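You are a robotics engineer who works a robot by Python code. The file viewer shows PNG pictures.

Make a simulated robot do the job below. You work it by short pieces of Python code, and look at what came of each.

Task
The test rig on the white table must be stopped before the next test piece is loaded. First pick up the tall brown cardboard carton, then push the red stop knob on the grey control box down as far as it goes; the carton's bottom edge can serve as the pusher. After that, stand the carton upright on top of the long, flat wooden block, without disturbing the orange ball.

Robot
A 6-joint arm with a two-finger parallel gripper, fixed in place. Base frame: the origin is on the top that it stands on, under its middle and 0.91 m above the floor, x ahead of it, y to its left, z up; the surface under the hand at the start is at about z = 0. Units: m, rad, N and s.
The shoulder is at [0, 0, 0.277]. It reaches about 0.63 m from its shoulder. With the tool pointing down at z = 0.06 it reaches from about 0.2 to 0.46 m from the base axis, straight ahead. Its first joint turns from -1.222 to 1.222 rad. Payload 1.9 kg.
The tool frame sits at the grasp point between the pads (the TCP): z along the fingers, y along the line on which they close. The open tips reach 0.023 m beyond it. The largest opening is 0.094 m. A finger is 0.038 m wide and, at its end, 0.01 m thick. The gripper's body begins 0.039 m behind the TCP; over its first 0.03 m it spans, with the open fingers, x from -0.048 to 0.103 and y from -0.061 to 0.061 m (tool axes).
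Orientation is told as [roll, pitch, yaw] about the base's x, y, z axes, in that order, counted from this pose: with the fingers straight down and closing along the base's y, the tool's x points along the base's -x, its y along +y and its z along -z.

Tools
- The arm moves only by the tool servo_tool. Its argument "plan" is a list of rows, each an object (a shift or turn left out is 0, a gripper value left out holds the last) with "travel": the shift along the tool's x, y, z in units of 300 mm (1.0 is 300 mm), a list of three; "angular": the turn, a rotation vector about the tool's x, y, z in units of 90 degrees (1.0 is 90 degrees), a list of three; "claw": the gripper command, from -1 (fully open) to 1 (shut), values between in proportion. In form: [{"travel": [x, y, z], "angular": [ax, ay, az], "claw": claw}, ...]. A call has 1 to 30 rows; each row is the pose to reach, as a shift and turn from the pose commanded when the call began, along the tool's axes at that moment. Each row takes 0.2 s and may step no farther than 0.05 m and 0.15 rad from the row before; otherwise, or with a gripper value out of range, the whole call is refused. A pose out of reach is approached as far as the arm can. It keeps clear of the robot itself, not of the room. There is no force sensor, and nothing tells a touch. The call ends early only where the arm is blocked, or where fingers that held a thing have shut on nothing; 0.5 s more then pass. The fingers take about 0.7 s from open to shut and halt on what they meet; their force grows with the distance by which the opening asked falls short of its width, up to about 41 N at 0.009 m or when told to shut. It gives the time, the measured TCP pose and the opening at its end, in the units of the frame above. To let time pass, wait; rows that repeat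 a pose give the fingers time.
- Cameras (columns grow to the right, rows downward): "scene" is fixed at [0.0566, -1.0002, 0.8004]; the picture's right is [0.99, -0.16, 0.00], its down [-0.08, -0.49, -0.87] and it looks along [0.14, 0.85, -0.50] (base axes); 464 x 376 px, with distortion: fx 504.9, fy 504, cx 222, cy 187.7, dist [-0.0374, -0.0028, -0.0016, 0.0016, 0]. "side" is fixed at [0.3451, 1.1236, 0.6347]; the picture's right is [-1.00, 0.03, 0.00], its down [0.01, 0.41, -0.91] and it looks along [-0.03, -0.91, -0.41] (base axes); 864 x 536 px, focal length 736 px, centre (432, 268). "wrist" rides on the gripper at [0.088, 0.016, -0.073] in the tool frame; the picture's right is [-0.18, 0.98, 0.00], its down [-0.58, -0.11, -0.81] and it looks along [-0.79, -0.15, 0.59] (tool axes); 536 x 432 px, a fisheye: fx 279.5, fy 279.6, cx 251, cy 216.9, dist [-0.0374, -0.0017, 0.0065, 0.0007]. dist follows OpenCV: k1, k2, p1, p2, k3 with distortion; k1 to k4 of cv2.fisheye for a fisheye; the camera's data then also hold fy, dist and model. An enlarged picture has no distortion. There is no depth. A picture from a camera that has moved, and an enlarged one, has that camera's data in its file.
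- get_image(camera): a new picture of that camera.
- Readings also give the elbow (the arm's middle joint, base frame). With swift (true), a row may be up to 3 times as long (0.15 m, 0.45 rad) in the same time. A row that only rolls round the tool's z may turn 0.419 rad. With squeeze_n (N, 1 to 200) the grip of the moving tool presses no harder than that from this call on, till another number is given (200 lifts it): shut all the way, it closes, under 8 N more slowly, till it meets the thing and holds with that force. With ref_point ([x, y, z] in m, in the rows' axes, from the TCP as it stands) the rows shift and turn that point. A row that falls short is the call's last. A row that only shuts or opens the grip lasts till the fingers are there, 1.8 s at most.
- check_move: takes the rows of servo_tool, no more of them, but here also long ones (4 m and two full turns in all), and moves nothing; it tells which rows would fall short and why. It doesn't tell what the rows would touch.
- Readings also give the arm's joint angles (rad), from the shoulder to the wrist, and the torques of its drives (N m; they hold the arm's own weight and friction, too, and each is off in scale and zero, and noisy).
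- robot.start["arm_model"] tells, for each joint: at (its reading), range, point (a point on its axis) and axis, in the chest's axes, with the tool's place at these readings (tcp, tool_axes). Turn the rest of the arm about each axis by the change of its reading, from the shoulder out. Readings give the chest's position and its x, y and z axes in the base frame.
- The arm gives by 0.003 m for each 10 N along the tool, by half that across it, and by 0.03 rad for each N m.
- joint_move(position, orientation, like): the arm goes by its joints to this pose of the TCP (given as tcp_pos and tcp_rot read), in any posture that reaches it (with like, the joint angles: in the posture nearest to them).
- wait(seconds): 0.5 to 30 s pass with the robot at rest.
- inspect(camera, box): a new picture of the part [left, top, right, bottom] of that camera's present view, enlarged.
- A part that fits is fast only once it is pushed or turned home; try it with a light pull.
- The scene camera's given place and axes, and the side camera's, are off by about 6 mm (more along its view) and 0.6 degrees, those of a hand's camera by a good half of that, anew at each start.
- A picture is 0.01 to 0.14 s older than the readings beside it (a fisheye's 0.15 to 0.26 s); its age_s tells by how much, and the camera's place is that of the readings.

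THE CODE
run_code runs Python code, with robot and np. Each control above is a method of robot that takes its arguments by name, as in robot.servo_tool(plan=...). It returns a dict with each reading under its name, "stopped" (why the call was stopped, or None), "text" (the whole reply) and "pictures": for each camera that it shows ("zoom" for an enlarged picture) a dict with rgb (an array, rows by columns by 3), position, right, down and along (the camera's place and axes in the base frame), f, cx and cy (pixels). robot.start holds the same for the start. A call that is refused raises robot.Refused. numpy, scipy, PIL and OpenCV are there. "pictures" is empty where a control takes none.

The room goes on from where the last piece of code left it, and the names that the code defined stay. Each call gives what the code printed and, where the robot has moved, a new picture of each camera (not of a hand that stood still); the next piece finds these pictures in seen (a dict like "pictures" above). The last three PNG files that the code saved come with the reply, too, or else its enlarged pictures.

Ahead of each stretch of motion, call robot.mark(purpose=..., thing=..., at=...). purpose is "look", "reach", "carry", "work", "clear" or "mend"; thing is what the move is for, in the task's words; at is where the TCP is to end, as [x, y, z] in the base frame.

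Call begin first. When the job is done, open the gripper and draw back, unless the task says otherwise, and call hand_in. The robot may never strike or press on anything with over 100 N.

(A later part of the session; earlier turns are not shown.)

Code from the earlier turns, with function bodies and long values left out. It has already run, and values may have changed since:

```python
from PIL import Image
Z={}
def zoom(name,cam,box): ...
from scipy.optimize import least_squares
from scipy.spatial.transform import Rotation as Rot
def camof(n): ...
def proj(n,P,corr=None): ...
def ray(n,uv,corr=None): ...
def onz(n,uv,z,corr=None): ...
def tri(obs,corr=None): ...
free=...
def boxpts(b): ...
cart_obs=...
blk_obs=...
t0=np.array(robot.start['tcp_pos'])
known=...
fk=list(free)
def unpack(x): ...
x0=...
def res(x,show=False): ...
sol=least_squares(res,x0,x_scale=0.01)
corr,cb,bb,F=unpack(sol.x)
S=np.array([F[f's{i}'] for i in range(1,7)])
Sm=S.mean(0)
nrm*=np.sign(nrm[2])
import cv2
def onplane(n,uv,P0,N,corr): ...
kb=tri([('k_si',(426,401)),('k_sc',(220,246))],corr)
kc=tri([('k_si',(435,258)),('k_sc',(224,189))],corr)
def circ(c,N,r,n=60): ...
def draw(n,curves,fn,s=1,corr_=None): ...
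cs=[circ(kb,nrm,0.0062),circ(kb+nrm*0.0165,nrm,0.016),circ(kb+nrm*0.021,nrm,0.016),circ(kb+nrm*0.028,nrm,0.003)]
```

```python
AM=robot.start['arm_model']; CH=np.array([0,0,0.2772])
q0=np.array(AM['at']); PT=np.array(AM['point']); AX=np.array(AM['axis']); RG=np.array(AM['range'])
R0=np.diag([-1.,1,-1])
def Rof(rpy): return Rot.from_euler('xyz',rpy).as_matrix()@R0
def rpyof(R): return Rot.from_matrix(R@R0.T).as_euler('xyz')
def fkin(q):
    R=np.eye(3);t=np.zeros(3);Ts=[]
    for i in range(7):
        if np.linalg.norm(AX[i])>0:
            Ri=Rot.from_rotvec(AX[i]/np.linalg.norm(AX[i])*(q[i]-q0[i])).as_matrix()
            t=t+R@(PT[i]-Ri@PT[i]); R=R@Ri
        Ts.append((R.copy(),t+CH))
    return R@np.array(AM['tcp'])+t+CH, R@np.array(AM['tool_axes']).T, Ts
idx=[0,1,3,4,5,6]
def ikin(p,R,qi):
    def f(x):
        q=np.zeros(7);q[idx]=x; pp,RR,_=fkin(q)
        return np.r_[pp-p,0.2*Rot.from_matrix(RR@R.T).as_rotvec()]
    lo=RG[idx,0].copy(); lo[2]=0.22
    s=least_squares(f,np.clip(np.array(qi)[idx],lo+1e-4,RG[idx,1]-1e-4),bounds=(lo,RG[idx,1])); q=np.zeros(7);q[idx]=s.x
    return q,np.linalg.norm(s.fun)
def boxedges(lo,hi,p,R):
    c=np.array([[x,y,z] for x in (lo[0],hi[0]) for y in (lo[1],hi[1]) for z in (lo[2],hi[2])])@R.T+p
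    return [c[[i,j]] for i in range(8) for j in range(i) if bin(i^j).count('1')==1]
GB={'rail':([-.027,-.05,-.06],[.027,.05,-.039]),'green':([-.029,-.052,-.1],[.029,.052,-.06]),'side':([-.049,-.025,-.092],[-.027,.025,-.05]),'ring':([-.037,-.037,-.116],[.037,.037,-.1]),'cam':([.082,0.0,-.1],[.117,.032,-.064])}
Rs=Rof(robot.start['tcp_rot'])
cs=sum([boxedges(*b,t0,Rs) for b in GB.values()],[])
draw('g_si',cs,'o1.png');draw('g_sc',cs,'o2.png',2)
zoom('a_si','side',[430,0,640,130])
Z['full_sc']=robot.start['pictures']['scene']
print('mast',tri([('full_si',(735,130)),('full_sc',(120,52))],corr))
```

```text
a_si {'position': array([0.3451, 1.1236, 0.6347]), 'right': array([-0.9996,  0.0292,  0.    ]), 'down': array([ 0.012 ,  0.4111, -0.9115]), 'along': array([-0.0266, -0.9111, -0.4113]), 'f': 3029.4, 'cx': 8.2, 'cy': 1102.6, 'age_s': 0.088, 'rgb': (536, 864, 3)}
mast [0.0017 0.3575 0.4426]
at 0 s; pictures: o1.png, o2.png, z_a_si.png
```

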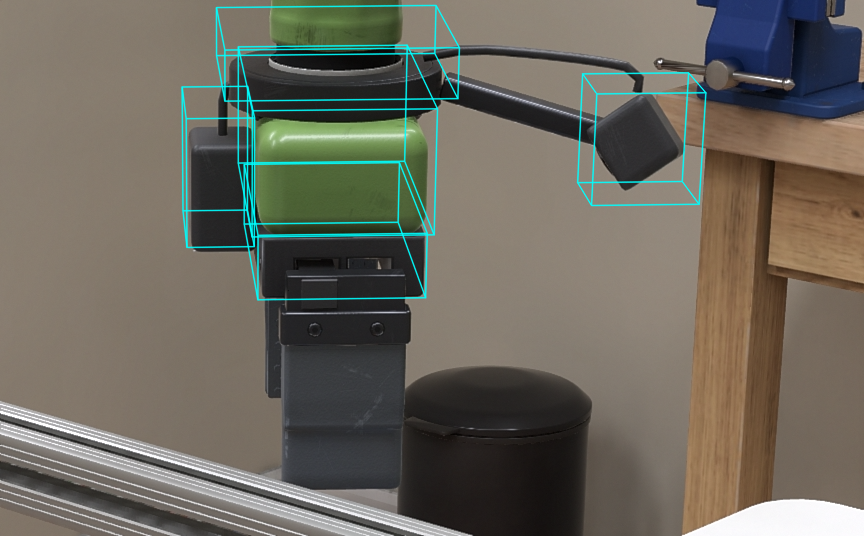

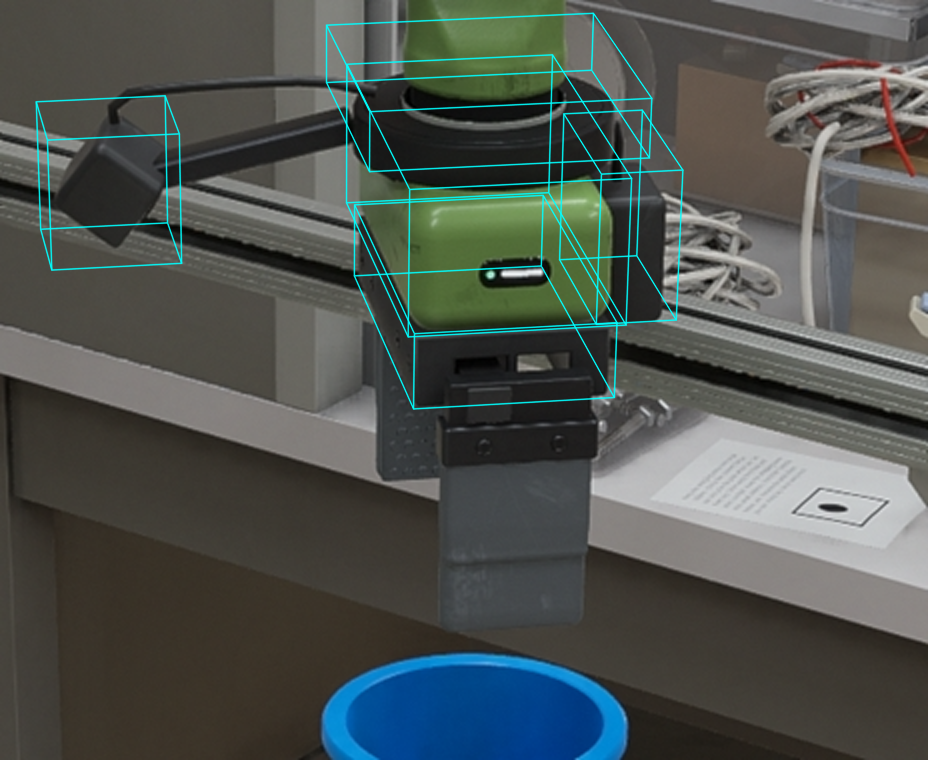

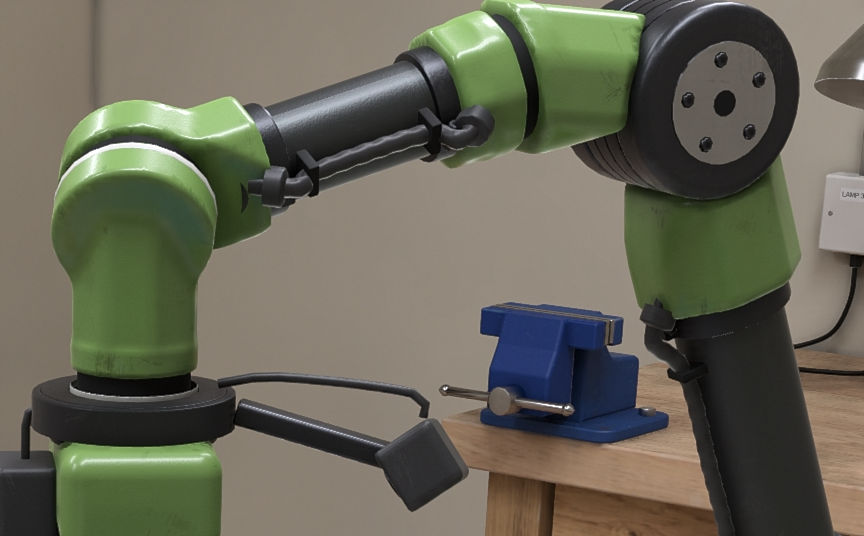

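```python
U=np.array([1,-1,0])/2**.5; V=np.array([1,1,0])/2**.5; EZ=np.array([0,0,1.])
RUV=np.array([U,V,EZ])
pu,pv=F['posttop']@U,F['posttop']@V
OBS={'post':([pu-.016,pv-.016,0],[pu+.016,pv+.016,.352]),'bar':([-.28,pv-.016,.28],[pu,pv+.016,.345]),
'foot':([pu-.016,pv-.085,0],[pu+.016,pv+.085,.055]),'cup':([-.03,.335,0],[.095,.46,.168]),'tall':([-.05,.355,0],[.125,.45,.085]),
'block':([-.122,.194,0],[.172,.283,.0357]),'ball':([.007,.23,.03],[.043,.266,.075])}
def sdbox(P,lo,hi):
    lo=np.array(lo);hi=np.array(hi);d=np.abs(P-(lo+hi)/2)-(hi-lo)/2
    return np.linalg.norm(np.maximum(d,0),axis=-1)+np.minimum(d.max(-1),0)
def sampbox(lo,hi,h=0.008):
    g=[np.linspace(lo[i],hi[i],int((hi[i]-lo[i])/h)+2) for i in range(3)]
    return np.stack(np.meshgrid(*g),-1).reshape(-1,3)
GZ=0.098
GP={k:sampbox(*b) for k,b in GB.items()}
CART=([-.0496,-.0195,GZ-.1267],[.0496,.0195,GZ]); CP=sampbox(*CART)
def clear(p,R,q,held=True,gap=0.039):
    parts={k:(P@R.T+p,0) for k,P in GP.items()}
    parts['fing']=(sampbox([-.021,-gap/2-.014,-.04],[.021,gap/2+.014,.023])@R.T+p,0)
    if held: parts['cart']=(CP@R.T+p,0)
    _,_,Ts=fkin(q); w=Ts[4][0]@PT[5]+Ts[4][1]; f0=Ts[4][0]@PT[4]+Ts[4][1]; a5=Ts[4][0]@AX[5]
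    parts['fore']=(np.linspace(f0,w,15),.035); parts['w5']=(np.linspace(w,w-0.03*a5,4),.036); parts['w6']=(np.linspace(w,w+R[:,2]*.06,6),.03)
    out={}
    for o,(lo,hi) in OBS.items():
        out[o]=min((round(float(sdbox(P@RUV.T,lo,hi).min()-r),3),k) for k,(P,r) in parts.items())
    return out
ktop=kb+nrm*0.0285; print(ktop)
def Rpress(az,th,roll=0): return Rot.from_euler('z',az,degrees=True).as_matrix()@Rot.from_euler('y',-th,degrees=True).as_matrix()@Rot.from_euler('x',roll,degrees=True).as_matrix()@R0
E=np.array([0.0496,0,GZ])
for az in (35,40,45):
  for th in (35,40,45,50):
    R=Rpress(az,th); c=ktop-nrm*0.02-V*0.003; p=c-R@E
    q,e=ikin(p,R,q0); w=p-0.167*R[:,2]; fl=R@E/np.linalg.norm(E)
    print(az,th,p,q.round(2),round(e,4),round(np.linalg.norm(w-CH),3),round(np.degrees(np.arccos(-fl@nrm)),1),clear(p,R,q)['post'])
Rg=Rof([0,0,cb[2]]); pg=np.array([cb[0],cb[1],GZ])
for z in (0.098,.13,.16,.2,.25):
    print(z,ikin(np.r_[pg[:2],z],Rg,q0))
```

```text
[0.5484 0.0671 0.0763]
35 35 [0.5361 0.0587 0.1654] [-0.01  1.3   0.    0.49  0.16  1.03 -1.08] 0.0 0.458 3.0 (0.015, 'green')
35 40 [0.5284 0.0533 0.1636] [ 0.02  1.17  0.    0.84  0.48  0.76 -1.27] 0.0 0.441 3.3 (0.015, 'green')
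35 45 [0.5209 0.048  0.161 ] [ 0.05  1.11  0.    1.04  0.82  0.63 -1.57] 0.0 0.425 7.9 (0.015, 'green')
35 50 [0.5135 0.0428 0.1577] [ 0.07  1.08  0.    1.18  1.19  0.6  -1.95] 0.0 0.41 12.8 (0.015, 'green')
40 35 [0.537  0.0576 0.1654] [ 0.01  1.42  0.    0.22  0.1   1.24 -1.18] 0.0013 0.464 2.6 (0.022, 'green')
40 40 [0.5298 0.0515 0.1636] [ 0.04  1.22  0.    0.72  0.44  0.89 -1.36] 0.0 0.448 2.7 (0.022, 'green')
40 45 [0.5227 0.0456 0.161 ] [ 0.07  1.16  0.    0.94  0.74  0.76 -1.62] 0.0 0.433 7.6 (0.022, 'green')
40 50 [0.5158 0.0399 0.1577] [ 0.1   1.13  0.    1.08  1.04  0.72 -1.93] 0.0 0.42 12.6 (0.022, 'green')
45 35 [0.5379 0.0566 0.1654] [ 0.02  1.42  0.    0.22  0.13  1.27 -1.3 ] 0.0066 0.471 2.5 (0.03, 'green')
45 40 [0.5312 0.0499 0.1636] [ 0.06  1.3   0.    0.55  0.37  1.06 -1.44] 0.0 0.456 2.5 (0.03, 'green')
45 45 [0.5247 0.0434 0.161 ] [ 0.09  1.21  0.    0.8   0.65  0.91 -1.66] 0.0 0.443 7.5 (0.03, 'green')
45 50 [0.5184 0.0371 0.1577] [ 0.12  1.18  0.    0.96  0.9   0.86 -1.91] 0.0 0.431 12.5 (0.03, 'green')
0.098 (array([ 0.484 ,  0.6537,  0.    ,  2.4668, -0.0003,  0.0243,  0.1821]), np.float64(9.832500083565841e-13))
0.13 (array([ 0.4839,  0.4983,  0.    ,  2.4638, -0.0514,  0.2074,  0.1414]), np.float64(9.3687562117485e-12))
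0.16 (array([ 0.4839,  0.3612,  0.    ,  2.4386, -0.0996,  0.3954,  0.0939]), np.float64(2.8643444776960904e-07))
0.2 (array([ 0.4839,  0.2014,  0.    ,  2.3734, -0.1689,  0.6576,  0.0249]), np.float64(2.6342574515204258e-09))
0.25 (array([ 0.4839,  0.0497,  0.    ,  2.2475, -0.2624,  0.9858, -0.0685]), np.float64(6.384309013356073e-11))
at 0 s; pictures: none, as the robot has not moved
```

```python
from scipy.spatial.transform import Slerp
from scipy.special import comb
cmd=[t0.copy(),Rof([0,0,-0.001])]
last=robot.start
def bez(ctrl,s):
    ctrl=np.array(ctrl,float);n=len(ctrl)-1
    return sum(comb(n,i)*np.outer(s**i*(1-s)**(n-i),ctrl[i]) for i in range(n+1))
def sstep(s,a=0,b=1):
    t=np.clip((s-a)/(b-a),0,1); return t*t*(3-2*t)
def retime(P,Rs,vmax=0.04,wmax=0.125,acc=3,dec=4):
    dp=np.linalg.norm(np.diff(P,axis=0),axis=1)/vmax; rr=Rot.from_matrix(Rs); dr=(rr[1:]*rr[:-1].inv()).magnitude()/wmax
    c=np.r_[0,np.cumsum((dp**4+dr**4)**.25+1e-9)]
    n=2
    while True:
        v=np.minimum(1,np.minimum((np.arange(n)+.7)/acc,(n-np.arange(n)-.5)/dec))
        if v.sum()>=c[-1]: break
        n+=1
    t=np.minimum(np.cumsum(v)/v.sum()*c[-1],c[-1])
    return [(np.array([np.interp(x,c,P[:,i]) for i in range(3)]),Slerp(c,rr)(x).as_matrix()) for x in t]
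def rows(path,claw=None):
    p0,Rc=cmd; out=[]
    for i,(p,R) in enumerate(path):
        r={'travel':(Rc.T@(p-p0)/0.3).tolist(),'angular':(Rot.from_matrix(Rc.T@R).as_rotvec()/(np.pi/2)).tolist()}
        if claw is not None: r['claw']=float(claw[i] if np.ndim(claw) else claw)
        out.append(r)
    return out
def go(path,claw=None,**kw):
    global last
    r=robot.servo_tool(plan=rows(path,claw),**kw); last=r
    cmd[0],cmd[1]=path[-1][0].copy(),path[-1][1].copy()
    print(r['text']); print('aim',cmd[0],rpyof(cmd[1])); return r
def audit(path,held=True,gap=0.039):
    q=np.array(last['joint angles'])
    for p,R in path:
        q,e=ikin(p,R,q); c=clear(p,R,q,held,gap); m=sorted((v,k) for k,v in c.items())[:2]
        print(p.round(3),q[idx].round(2),round(e,4),m,'low',round((CP@R.T+p)[:,2].min(),3) if held else '')
s=np.linspace(0,1,300)
GZ=0.100
pg=np.array([cb[0],cb[1],GZ]); pa=pg+[0,0,0.06]
P=np.r_[bez([cmd[0],[0.215,-0.03,0.31],pa+[0,0,0.10],pa],s),np.linspace(pa,pg,60)[1:]]
Rs=np.array([Rof([0,0,-0.001+(cb[2]+0.001)*x]) for x in np.r_[np.sin(np.clip(s/0.85,0,1)*np.pi/2),np.ones(59)]])
path1=retime(P,Rs); audit(path1,False,0.094)
print(robot.check_move(plan=rows(path1,-1))['text'])
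```

```text
[0.266 0.077 0.329] [-0.28  0.2   1.63 -0.46  1.56 -0.15] 0.0 [((0.056, 'fing'), 'bar'), ((0.101, 'side'), 'post')] low 
[0.259 0.062 0.326] [-0.24  0.16  1.7  -0.44  1.52 -0.13] 0.0 [((0.071, 'fing'), 'bar'), ((0.107, 'side'), 'post')] low 
[0.248 0.039 0.32 ] [-0.16  0.11  1.8  -0.42  1.46 -0.09] 0.0 [((0.093, 'fing'), 'bar'), ((0.12, 'side'), 'post')] low 
[0.236 0.015 0.312] [-0.06  0.06  1.9  -0.4   1.4  -0.06] 0.0 [((0.117, 'fing'), 'bar'), ((0.141, 'side'), 'post')] low 
[ 0.224 -0.009  0.301] [ 0.04  0.03  1.99 -0.37  1.32 -0.04] 0.0 [((0.142, 'fing'), 'bar'), ((0.157, 'fing'), 'post')] low 
[ 0.213 -0.033  0.287] [ 0.15  0.01  2.08 -0.34  1.23 -0.02] 0.0 [((0.166, 'fing'), 'bar'), ((0.174, 'fing'), 'post')] low 
[ 0.201 -0.055  0.269] [ 0.27  0.02  2.17 -0.3   1.11  0.  ] 0.0 [((0.19, 'fing'), 'bar'), ((0.194, 'fing'), 'post')] low 
[ 0.191 -0.075  0.242] [ 0.37  0.07  2.27 -0.25  0.94  0.02] 0.0 [((0.191, 'fing'), 'block'), ((0.206, 'fing'), 'ball')] low 
[ 0.184 -0.089  0.209] [ 0.45  0.17  2.35 -0.19  0.72  0.04] 0.0 [((0.165, 'fing'), 'block'), ((0.196, 'fing'), 'ball')] low 
[ 0.181 -0.095  0.173] [ 0.48  0.3   2.42 -0.12  0.48  0.07] 0.0 [((0.136, 'fing'), 'block'), ((0.183, 'fing'), 'ball')] low 
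[ 0.181 -0.095  0.141] [ 0.48  0.45  2.46 -0.07  0.28  0.12] 0.0 [((0.111, 'fing'), 'block'), ((0.173, 'fing'), 'ball')] low 
[ 0.181 -0.095  0.118] [ 0.48  0.55  2.47 -0.03  0.14  0.16] 0.0 [((0.095, 'fing'), 'block'), ((0.168, 'fing'), 'ball')] low 
[ 0.181 -0.095  0.105] [ 0.48  0.62  2.47 -0.01  0.06  0.18] 0.0 [((0.087, 'fing'), 'block'), ((0.167, 'fing'), 'ball')] low 
[ 0.181 -0.095  0.1  ] [ 0.48  0.64  2.47 -0.    0.04  0.18] 0.0 [((0.085, 'fing'), 'block'), ((0.167, 'fing'), 'ball')] low 
every row is in reach
at 0 s; pictures: scene, wrist, side
```

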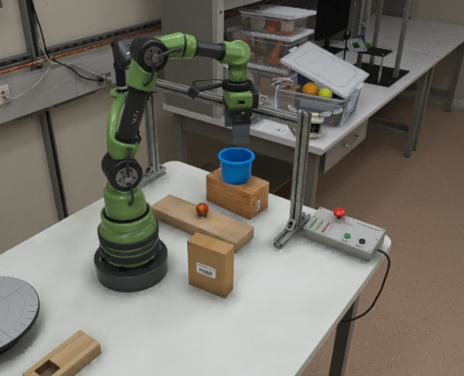

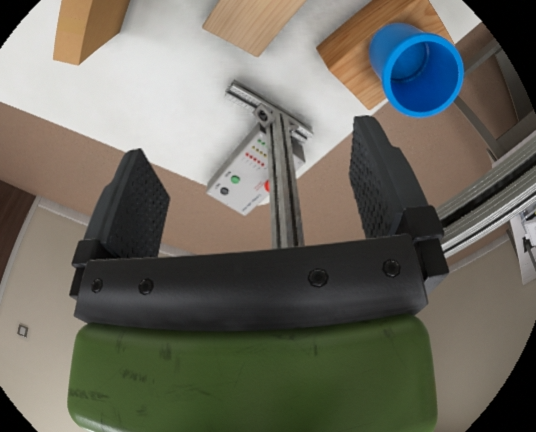

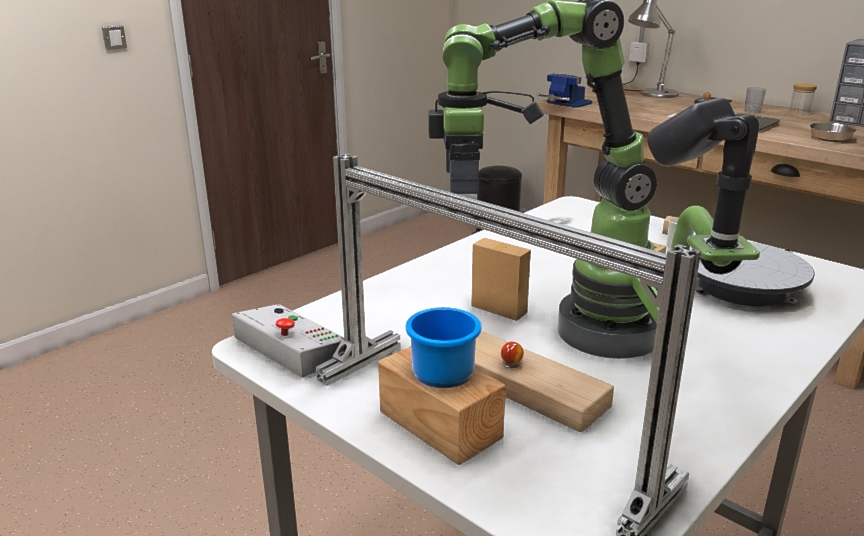

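```python
robot.mark(purpose='reach',thing='tall brown cardboard carton',at=pg.tolist())
go(path1,-1)
zoom('c2_sc','scene',[165,195,265,300]); zoom('c2_si','side',[440,200,560,328])
p=np.array(last['tcp_pos']);R=Rof(last['tcp_rot'])
CART=([-.0496,-.0195,GZ-.1267],[.0496,.0195,GZ]); CP=sampbox(*CART)
cs=boxedges(*CART,p,R)+boxedges([-.019,.047,-.02],[.019,.057,.023],p,R)+boxedges([-.019,-.057,-.02],[.019,-.047,.023],p,R)
draw('c2_si',cs,'o1.png');draw('c2_sc',cs,'o2.png',2)
```

```text
time: 3.2
tcp_pos: [0.1818, -0.0963, 0.0986]
tcp_rot: [0.004, 0.001, -0.679]
finger_gap: 0.094
joint angles: [0.487, 0.653, 0.0, 2.463, 0.091, 0.033, 0.084]
joint torques: [0.08, -5.67, -0.2, -0.57, 0.05, -0.06, -0.03]
elbow: [0.156, -0.0809, 0.468]
joints allow a turn about the tool's z of: [3.316, -3.665]
chest position: [-0.0002, -0.0006, 0.2772]
chest axes: [[1.0, 0.0, 0.0], [0.0, 1.0, 0.0], [0.0, 0.0, 1.0]]
aim [ 0.1811 -0.0952  0.1   ] [ 0.     0.    -0.678]
c2_sc {'position': array([ 0.0566, -1.0002,  0.8004]), 'right': array([ 0.9874, -0.1585,  0.    ]), 'down': array([-0.0793, -0.4939, -0.8659]), 'along': array([ 0.1372,  0.8549, -0.5003]), 'f': 1816.3, 'cx': 257.4, 'cy': -26.3, 'age_s': 0.106, 'rgb': (380, 464, 3)}
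c2_si {'position': array([0.3451, 1.1236, 0.6347]), 'right': array([-0.9996,  0.0292,  0.    ]), 'down': array([ 0.012 ,  0.4111, -0.9115]), 'along': array([-0.0266, -0.9111, -0.4113]), 'f': 3083.4, 'cx': 147.2, 'cy': 284.8, 'age_s': 0.129, 'rgb': (536, 864, 3)}
at 3 s; pictures: scene, wrist, side, z_c2_si.png, o1.png, o2.png
```

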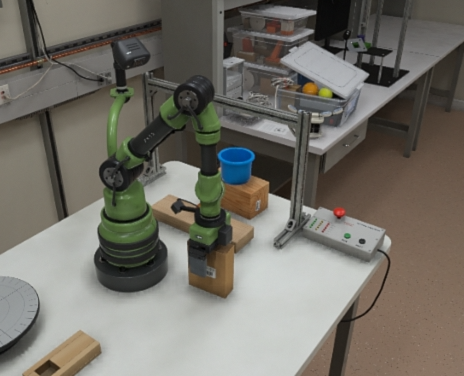

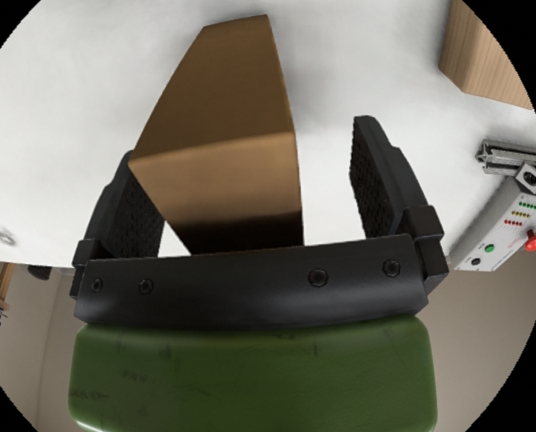

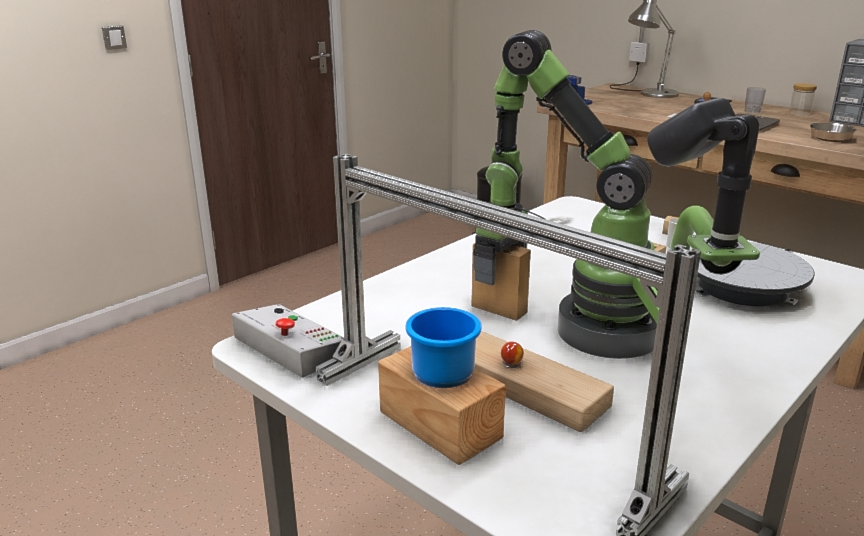

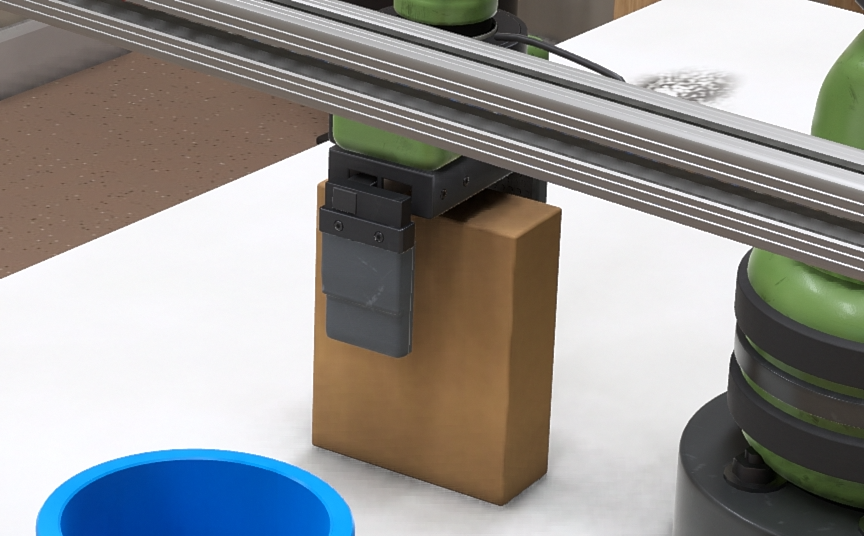

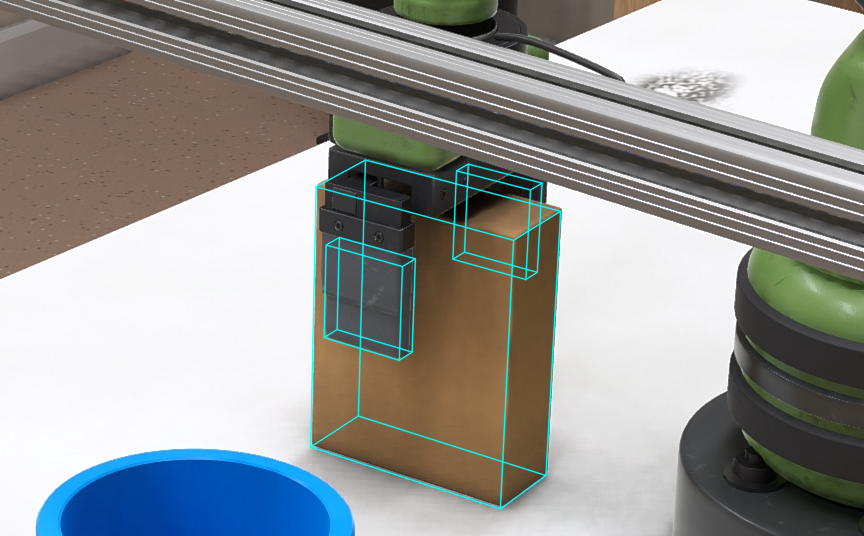

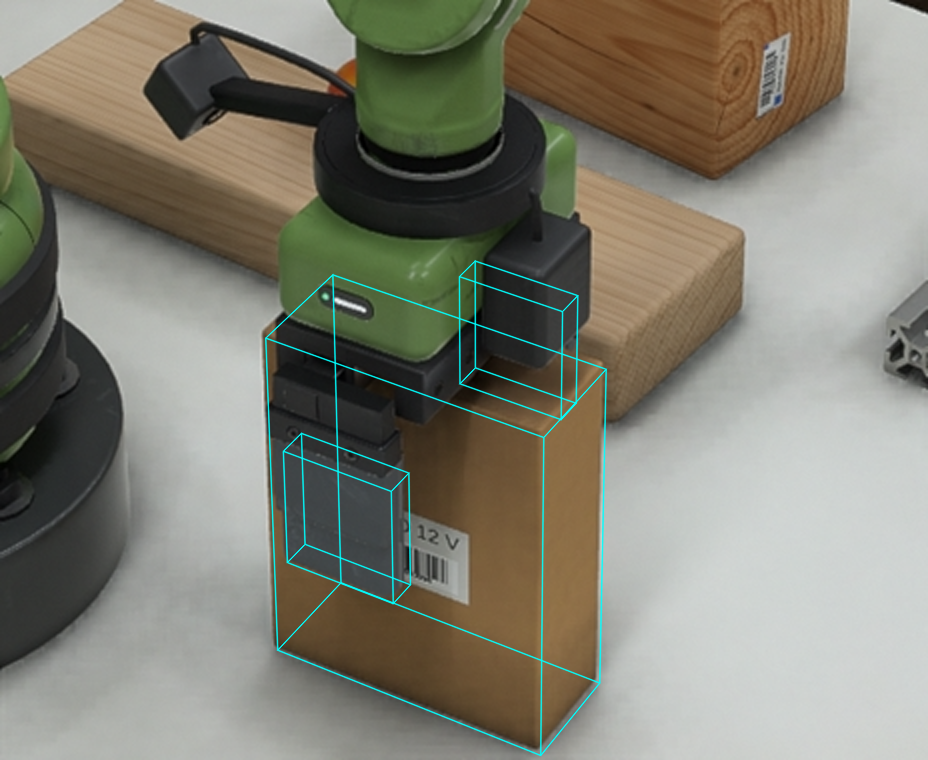

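```python
go([(cmd[0],cmd[1])],1)
grasp_read=last
GZ=0.099
CART=([-.0486,-.0195,GZ-.1267],[.0506,.0195,GZ]); CP=sampbox(*CART); E=np.array([0.0506,0,GZ])
AZ,TH=43,43
Rp=Rpress(AZ,TH); ptouch=ktop-V*0.003-Rp@E; phov=ptouch+nrm*0.015
print(ptouch,phov)
p1=pg+[0,0,0.02]
P=np.r_[np.linspace(pg,p1,20)[:-1],bez([p1,p1+[0,0,0.08],[0.30,-0.13,0.22],phov-V*0.13+EZ*0.02,phov-V*0.04+EZ*0.02,phov],s)]
yaw=np.degrees(cb[2])+(AZ-np.degrees(cb[2]))*sstep(s,0,0.75); th=TH*sstep(s,0.08,0.85)
Rs=np.array([Rg]*19+[Rpress(a,b) for a,b in zip(yaw,th)])
path2=retime(P,Rs,wmax=0.135); audit(path2)
print(len(path2),robot.check_move(plan=rows(path2))['text'])
```

```text
time: 4.5
tcp_pos: [0.1819, -0.0963, 0.0986]
tcp_rot: [0.002, 0.001, -0.676]
finger_gap: 0.039
joint angles: [0.485, 0.653, 0.0, 2.463, 0.087, 0.031, 0.089]
joint torques: [-0.06, -6.1, -0.25, -0.11, 0.08, -0.09, -0.01]
elbow: [0.156, -0.0809, 0.468]
joints allow a turn about the tool's z of: [3.316, -3.665]
chest position: [-0.0002, -0.0006, 0.2772]
chest axes: [[1.0, 0.0, 0.0], [0.0, 1.0, 0.0], [0.0, 0.0, 1.0]]
aim [ 0.1811 -0.0952  0.1   ] [ 0.     0.    -0.678]
[0.524  0.0442 0.1832] [0.522  0.0422 0.198 ]
[ 0.181 -0.095  0.109] [ 0.48  0.6   2.47 -0.02  0.08  0.17] 0.0 [((0.113, 'fing'), 'block'), ((0.182, 'cam'), 'ball')] low 0.01
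[ 0.182 -0.095  0.13 ] [ 0.48  0.5   2.46 -0.05  0.21  0.14] 0.0 [((0.115, 'cart'), 'block'), ((0.185, 'cart'), 'ball')] low 0.031
[ 0.194 -0.098  0.158] [ 0.46  0.4   2.38 -0.11  0.42  0.02] 0.0 [((0.113, 'cart'), 'block'), ((0.188, 'cart'), 'ball')] low 0.059
[ 0.213 -0.099  0.174] [ 0.43  0.36  2.3  -0.13  0.52 -0.09] 0.0 [((0.111, 'cart'), 'block'), ((0.176, 'cart'), 'foot')] low 0.074
[ 0.231 -0.099  0.185] [ 0.41  0.35  2.23 -0.13  0.56 -0.2 ] 0.0 [((0.109, 'cart'), 'block'), ((0.159, 'cart'), 'foot')] low 0.082
[ 0.25  -0.098  0.192] [ 0.38  0.36  2.18 -0.11  0.57 -0.32] 0.0 [((0.107, 'cart'), 'block'), ((0.144, 'cart'), 'foot')] low 0.088
[ 0.269 -0.095  0.198] [ 0.36  0.37  2.12 -0.06  0.56 -0.46] 0.0 [((0.106, 'cart'), 'block'), ((0.129, 'cart'), 'foot')] low 0.092
[ 0.287 -0.092  0.202] [ 0.35  0.39  2.07  0.02  0.55 -0.62] 0.0 [((0.106, 'cart'), 'block'), ((0.117, 'cart'), 'foot')] low 0.095
[ 0.306 -0.087  0.206] [ 0.34  0.41  2.02  0.12  0.55 -0.8 ] 0.0 [((0.107, 'cart'), 'foot'), ((0.108, 'cart'), 'block')] low 0.097
[ 0.325 -0.081  0.209] [ 0.33  0.44  1.96  0.24  0.56 -1.  ] 0.0 [((0.1, 'cart'), 'foot'), ((0.113, 'cart'), 'block')] low 0.099
[ 0.345 -0.075  0.211] [ 0.32  0.48  1.89  0.35  0.58 -1.21] 0.0 [((0.093, 'cart'), 'foot'), ((0.102, 'cart'), 'post')] low 0.1
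[ 0.366 -0.066  0.213] [ 0.31  0.53  1.81  0.46  0.63 -1.4 ] 0.0 [((0.082, 'cart'), 'post'), ((0.085, 'cart'), 'foot')] low 0.102
[ 0.387 -0.056  0.214] [ 0.3   0.59  1.71  0.55  0.69 -1.58] 0.0 [((0.066, 'cart'), 'post'), ((0.075, 'cart'), 'foot')] low 0.103
[ 0.41  -0.044  0.215] [ 0.29  0.67  1.59  0.61  0.77 -1.72] 0.0 [((0.057, 'cart'), 'post'), ((0.068, 'cart'), 'foot')] low 0.104
[ 0.437 -0.028  0.214] [ 0.26  0.76  1.45  0.64  0.85 -1.81] 0.0 [((0.052, 'fing'), 'post'), ((0.072, 'cart'), 'foot')] low 0.105
[ 0.467 -0.007  0.213] [ 0.21  0.86  1.28  0.68  0.89 -1.8 ] 0.0 [((0.044, 'fing'), 'post'), ((0.059, 'rail'), 'bar')] low 0.105
[0.492 0.014 0.209] [ 0.15  0.95  1.11  0.65  0.9  -1.7 ] 0.0 [((0.03, 'rail'), 'post'), ((0.047, 'green'), 'bar')] low 0.102
[0.509 0.03  0.204] [ 0.11  1.04  0.96  0.58  0.92 -1.59] 0.0 [((0.027, 'green'), 'post'), ((0.044, 'green'), 'bar')] low 0.098
[0.519 0.039 0.2  ] [ 0.09  1.09  0.85  0.53  0.94 -1.53] 0.0 [((0.027, 'green'), 'post'), ((0.043, 'green'), 'bar')] low 0.093
[0.522 0.042 0.198] [ 0.08  1.12  0.81  0.52  0.95 -1.51] 0.0 [((0.027, 'green'), 'post'), ((0.043, 'green'), 'bar')] low 0.091
20 every row is in reach
at 4 s; pictures: scene, wrist, side
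```

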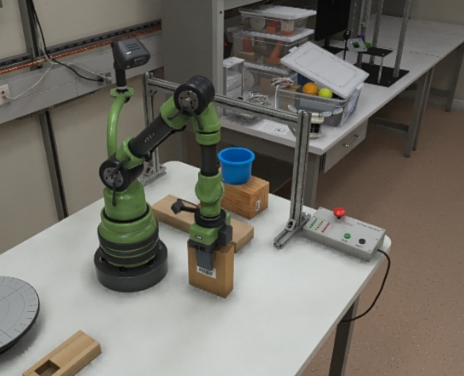

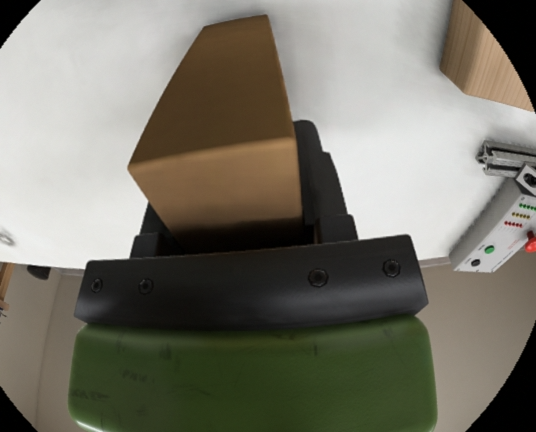

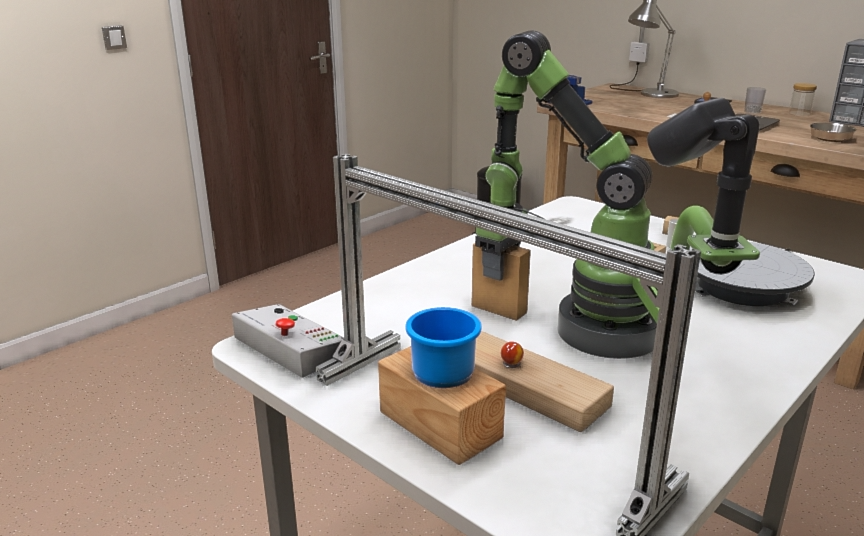

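```python
wr_grasp=seen['wrist']['rgb'].copy()
zoom('h0_wr','wrist',[120,0,330,200])
robot.mark(purpose='carry',thing='tall brown cardboard carton, to the red stop knob',at=phov.tolist())
go(path2)
hov_read=last
zoom('h_sc','scene',[285,130,395,245]); zoom('h_si','side',[215,205,375,360]); zoom('h1_wr','wrist',[120,0,330,200])
p=np.array(last['tcp_pos']);R=Rof(last['tcp_rot'])
cs=boxedges(*CART,p,R)+[np.array([kb,kb+nrm*0.06])]
draw('h_si',cs,'o1.png');draw('h_sc',cs,'o2.png',2)
```

```text
h0_wr {'position': array([ 0.1244, -0.03  ,  0.1711]), 'right': array([0.7606, 0.6492, 0.0013]), 'down': array([ 0.3836, -0.4508,  0.8061]), 'along': array([ 0.5239, -0.6126, -0.5919]), 'f': 489.2, 'cx': 343.9, 'cy': 565.5, 'age_s': 0.176, 'rgb': (536, 536, 3)}
time: 9.0
tcp_pos: [0.5225, 0.0406, 0.1982]
tcp_rot: [-0.006, -0.749, 0.757]
finger_gap: 0.039
joint angles: [0.082, 1.117, 0.0, 0.812, 0.511, 0.949, -1.515]
joint torques: [-0.19, -13.59, -0.22, -4.39, 0.68, 0.01, 0.03]
elbow: [0.2429, -0.0182, 0.3708]
joints allow a turn about the tool's z of: [4.538, -1.396]
chest position: [-0.0002, -0.0006, 0.2772]
chest axes: [[1.0, 0.0, 0.0], [0.0, 1.0, 0.0], [0.0, 0.0, 1.0]]
aim [0.522  0.0422 0.198 ] [-0.     -0.7505  0.7505]
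h_sc {'position': array([ 0.0566, -1.0002,  0.8004]), 'right': array([ 0.9874, -0.1585,  0.    ]), 'down': array([-0.0793, -0.4939, -0.8659]), 'along': array([ 0.1372,  0.8549, -0.5003]), 'f': 1660.2, 'cx': -157.2, 'cy': 190.3, 'age_s': 0.066, 'rgb': (380, 464, 3)}
h_si {'position': array([0.3451, 1.1236, 0.6347]), 'right': array([-0.9996,  0.0292,  0.    ]), 'down': array([ 0.012 ,  0.4111, -0.9115]), 'along': array([-0.0266, -0.9111, -0.4113]), 'f': 2546.3, 'cx': 905.8, 'cy': 217.9, 'age_s': 0.089, 'rgb': (536, 864, 3)}
h1_wr {'position': array([ 0.4285, -0.0236,  0.1909]), 'right': array([-0.5735,  0.8102,  0.1214]), 'down': array([-0.018 , -0.1607,  0.9869]), 'along': array([0.8191, 0.5638, 0.1068]), 'f': 489.2, 'cx': 343.9, 'cy': 565.5, 'age_s': 0.174, 'rgb': (536, 536, 3)}
at 9 s; pictures: scene, wrist, side, z_h1_wr.png, o1.png, o2.png
```

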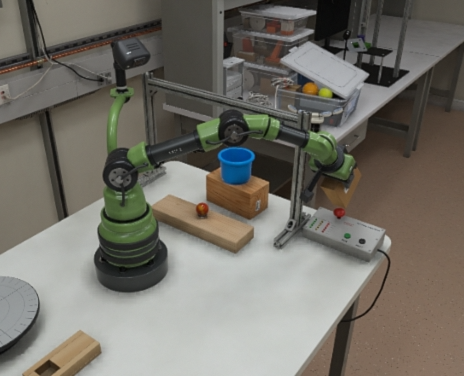

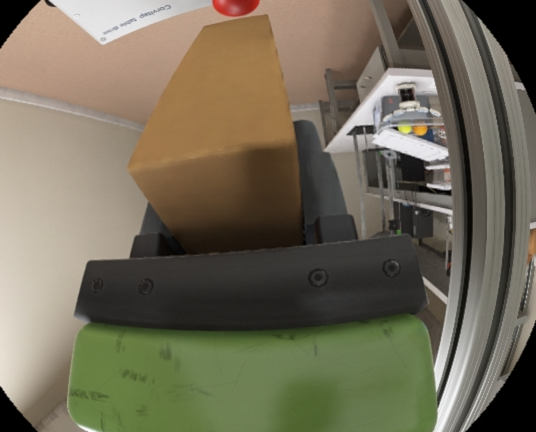

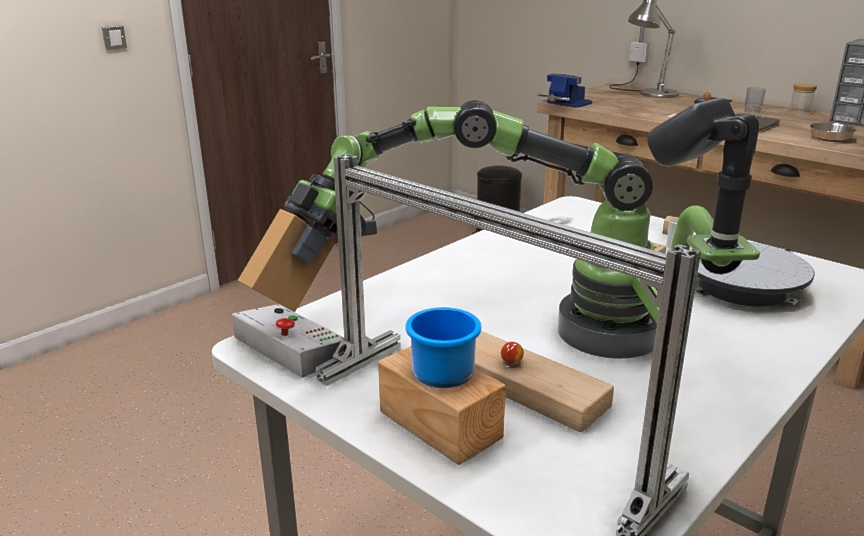

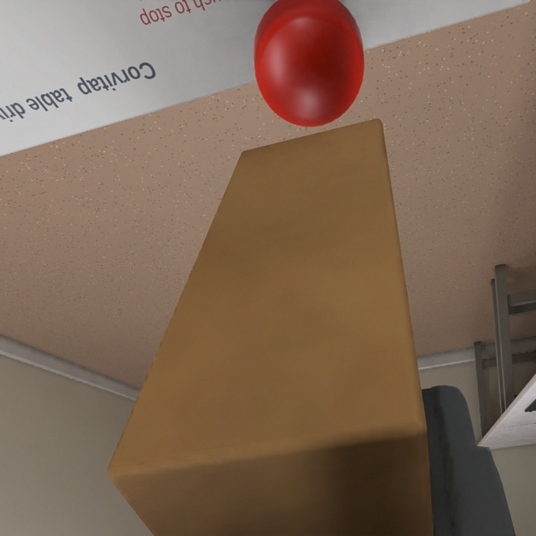

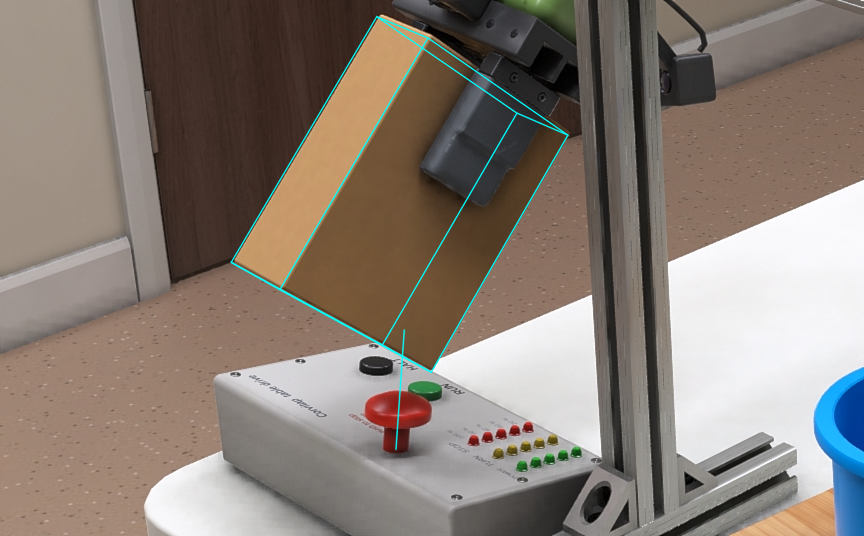

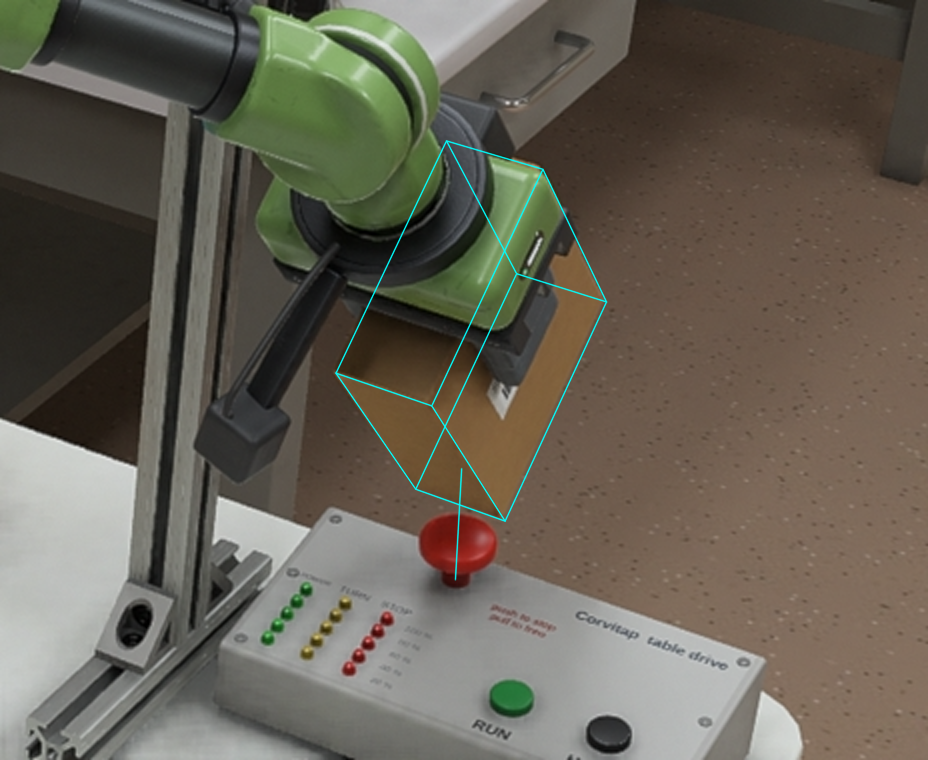

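```python
def force(r,ref=hov_read):
    q=np.array(r['joint angles']); p,R,Ts=fkin(q); c=p+R@E; dt=np.array(r['joint torques'])-np.array(ref['joint torques']); out=[]
    for i in (1,3):
        a=Ts[i][0]@AX[i]; o=Ts[i][0]@PT[i]+Ts[i][1]; out.append(-dt[i]/(np.cross(c-o,nrm)@a))
    return np.array(out)
def depth(r):
    p=np.array(r['tcp_pos']);R=Rof(r['tcp_rot']); d=p+R@E-ktop; return -d@nrm,d@U,(d-nrm*(d@nrm))@V
pt=ptouch-U*0.001
robot.mark(purpose='work',thing='red stop knob',at=(pt-nrm*0.012).tolist())
go([(pt-nrm*d,Rp) for d in (-0.011,-0.005,0.0,0.004,0.008,0.012)])
print(force(last),depth(last))
zoom('k1_si','side',[255,305,315,345]); zoom('k1_sc','scene',[305,195,365,240]); zoom('k1_wr','wrist',[120,0,330,200])
```

```text
time: 10.4
tcp_pos: [0.525, 0.044, 0.1754]
tcp_rot: [-0.001, -0.75, 0.756]
finger_gap: 0.039
joint angles: [0.075, 1.175, 0.0, 0.798, 0.555, 0.908, -1.539]
joint torques: [-0.43, -7.97, -0.25, -2.34, 0.25, -0.11, -0.09]
elbow: [0.2458, -0.021, 0.3541]
joints allow a turn about the tool's z of: [4.538, -1.396]
chest position: [-0.0002, -0.0006, 0.2772]
chest axes: [[1.0, 0.0, 0.0001], [0.0, 1.0, 0.0], [-0.0001, 0.0, 1.0]]
aim [0.5248 0.0465 0.1715] [ 0.     -0.7505  0.7505]
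[11.0967  8.0583] (np.float64(0.007272562015418824), np.float64(0.0007782349499626496), np.float64(-0.0038205163716163717))
k1_si {'position': array([0.3451, 1.1236, 0.6347]), 'right': array([-0.9996,  0.0292,  0.    ]), 'down': array([ 0.012 ,  0.4111, -0.9115]), 'along': array([-0.0266, -0.9111, -0.4113]), 'f': 9866.7, 'cx': 2401.8, 'cy': -495.8, 'age_s': 0.069, 'rgb': (536, 864, 3)}
k1_sc {'position': array([ 0.0566, -1.0002,  0.8004]), 'right': array([ 0.9874, -0.1585,  0.    ]), 'down': array([-0.0793, -0.4939, -0.8659]), 'along': array([ 0.1372,  0.8549, -0.5003]), 'f': 3879.6, 'cx': -637.9, 'cy': -40.4, 'age_s': 0.112, 'rgb': (380, 464, 3)}
k1_wr {'position': array([ 0.4317, -0.0206,  0.168 ]), 'right': array([-0.5746,  0.809 ,  0.1241]), 'down': array([-0.0186, -0.1643,  0.9863]), 'along': array([0.8182, 0.5644, 0.1094]), 'f': 489.2, 'cx': 343.9, 'cy': 565.5, 'age_s': 0.186, 'rgb': (536, 536, 3)}
at 10 s; pictures: scene, wrist, side, z_k1_si.png, z_k1_sc.png, z_k1_wr.png
```

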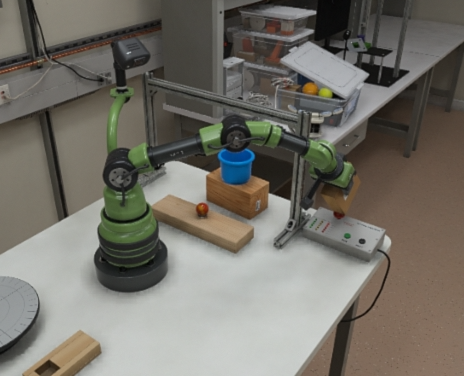

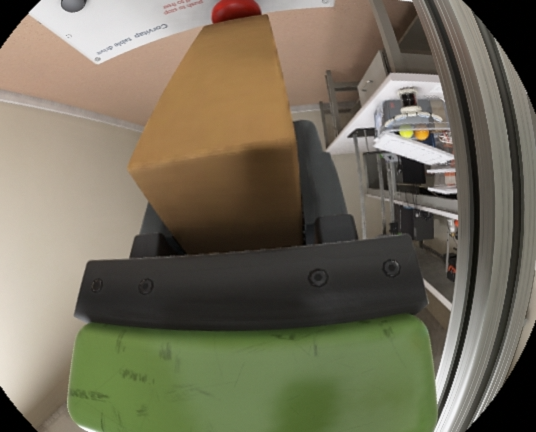

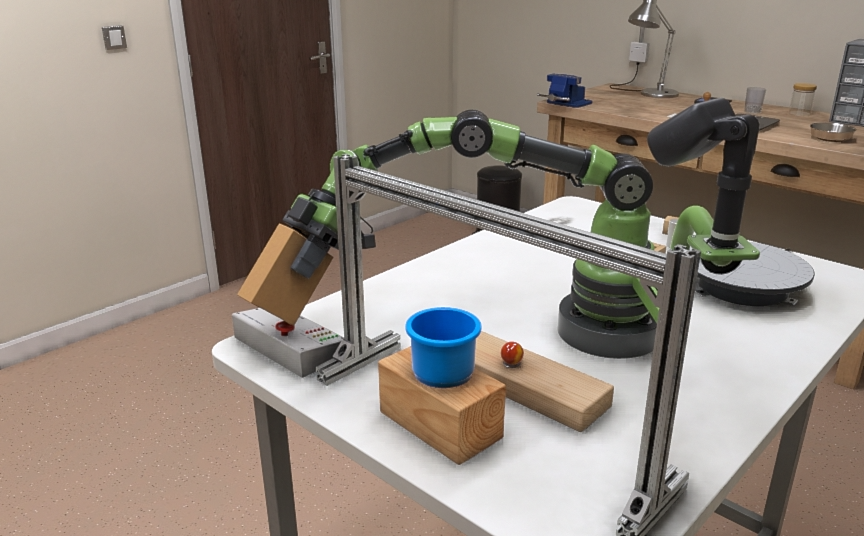

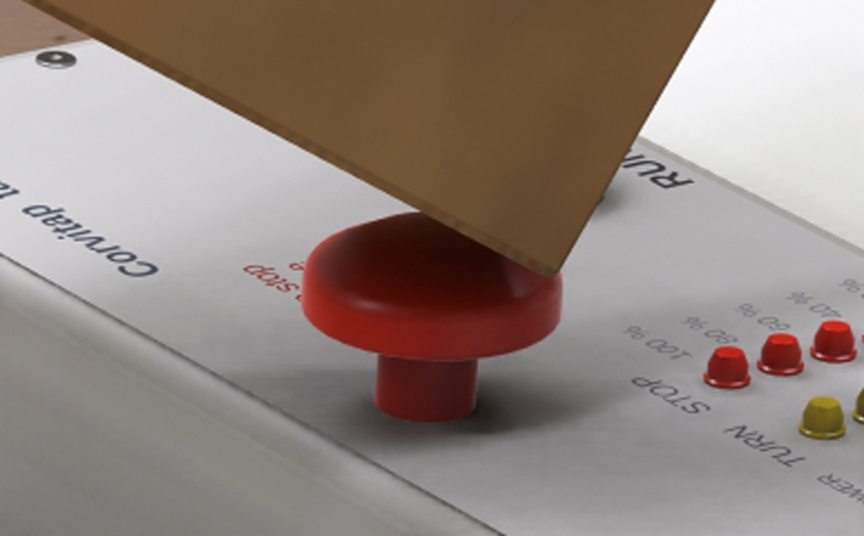

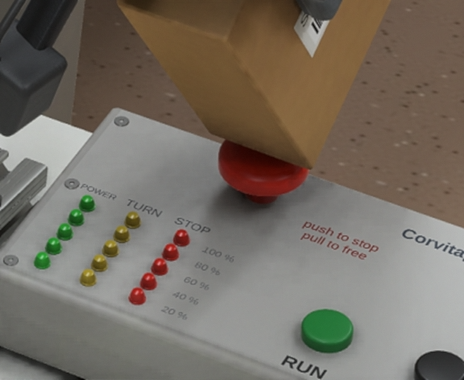

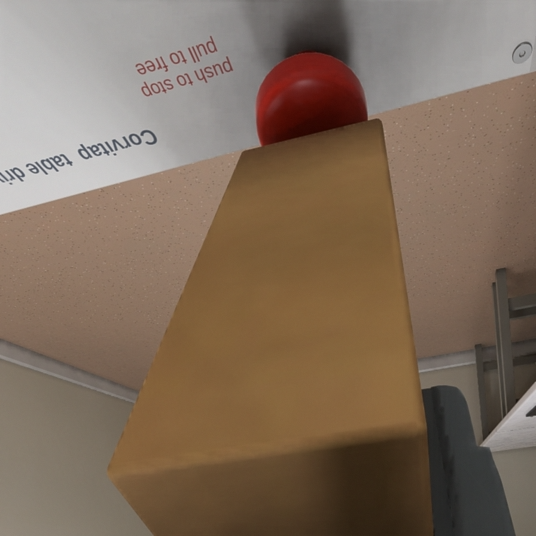

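```python
robot.mark(purpose='work',thing='red stop knob',at=(pt-nrm*0.024).tolist())
go([(pt-nrm*d,Rp) for d in (0.015,0.018,0.021,0.024)])
print(force(last),depth(last))
zoom('k2_si','side',[255,305,315,345]); zoom('k2_sc','scene',[305,195,365,240]); zoom('k2_wr','wrist',[120,0,330,200])
```

```text
time: 11.6
tcp_pos: [0.5257, 0.0442, 0.1747]
tcp_rot: [0.005, -0.758, 0.75]
finger_gap: 0.039
joint angles: [0.08, 1.183, 0.0, 0.787, 0.565, 0.918, -1.552]
joint torques: [-2.94, 7.34, -0.25, 3.07, -1.3, -0.42, -0.22]
elbow: [0.2449, -0.02, 0.3532]
joints allow a turn about the tool's z of: [4.538, -1.396]
chest position: [-0.0003, -0.0006, 0.2772]
chest axes: [[1.0, 0.0, 0.0004], [0.0, 1.0, 0.0001], [-0.0004, -0.0001, 1.0]]
aim [0.5264 0.048  0.1597] [ 0.     -0.7505  0.7505]
[41.2801 29.2942] (np.float64(0.007993894554819957), np.float64(0.00075101000796225), np.float64(-0.0024493778999665427))
k2_si {'position': array([0.3451, 1.1236, 0.6347]), 'right': array([-0.9996,  0.0292,  0.    ]), 'down': array([ 0.012 ,  0.4111, -0.9115]), 'along': array([-0.0266, -0.9111, -0.4113]), 'f': 9866.7, 'cx': 2401.8, 'cy': -495.8, 'age_s': 0.082, 'rgb': (536, 864, 3)}
k2_sc {'position': array([ 0.0566, -1.0002,  0.8004]), 'right': array([ 0.9874, -0.1585,  0.    ]), 'down': array([-0.0793, -0.4939, -0.8659]), 'along': array([ 0.1372,  0.8549, -0.5003]), 'f': 3879.6, 'cx': -637.9, 'cy': -40.4, 'age_s': 0.126, 'rgb': (380, 464, 3)}
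k2_wr {'position': array([ 0.4316, -0.0222,  0.1665]), 'right': array([-0.5748,  0.8075,  0.1328]), 'down': array([-0.0187, -0.1753,  0.9844]), 'along': array([0.8181, 0.5633, 0.1159]), 'f': 489.2, 'cx': 343.9, 'cy': 565.5, 'age_s': 0.166, 'rgb': (536, 536, 3)}
at 12 s; pictures: scene, wrist, side, z_k2_si.png, z_k2_sc.png, z_k2_wr.png
```

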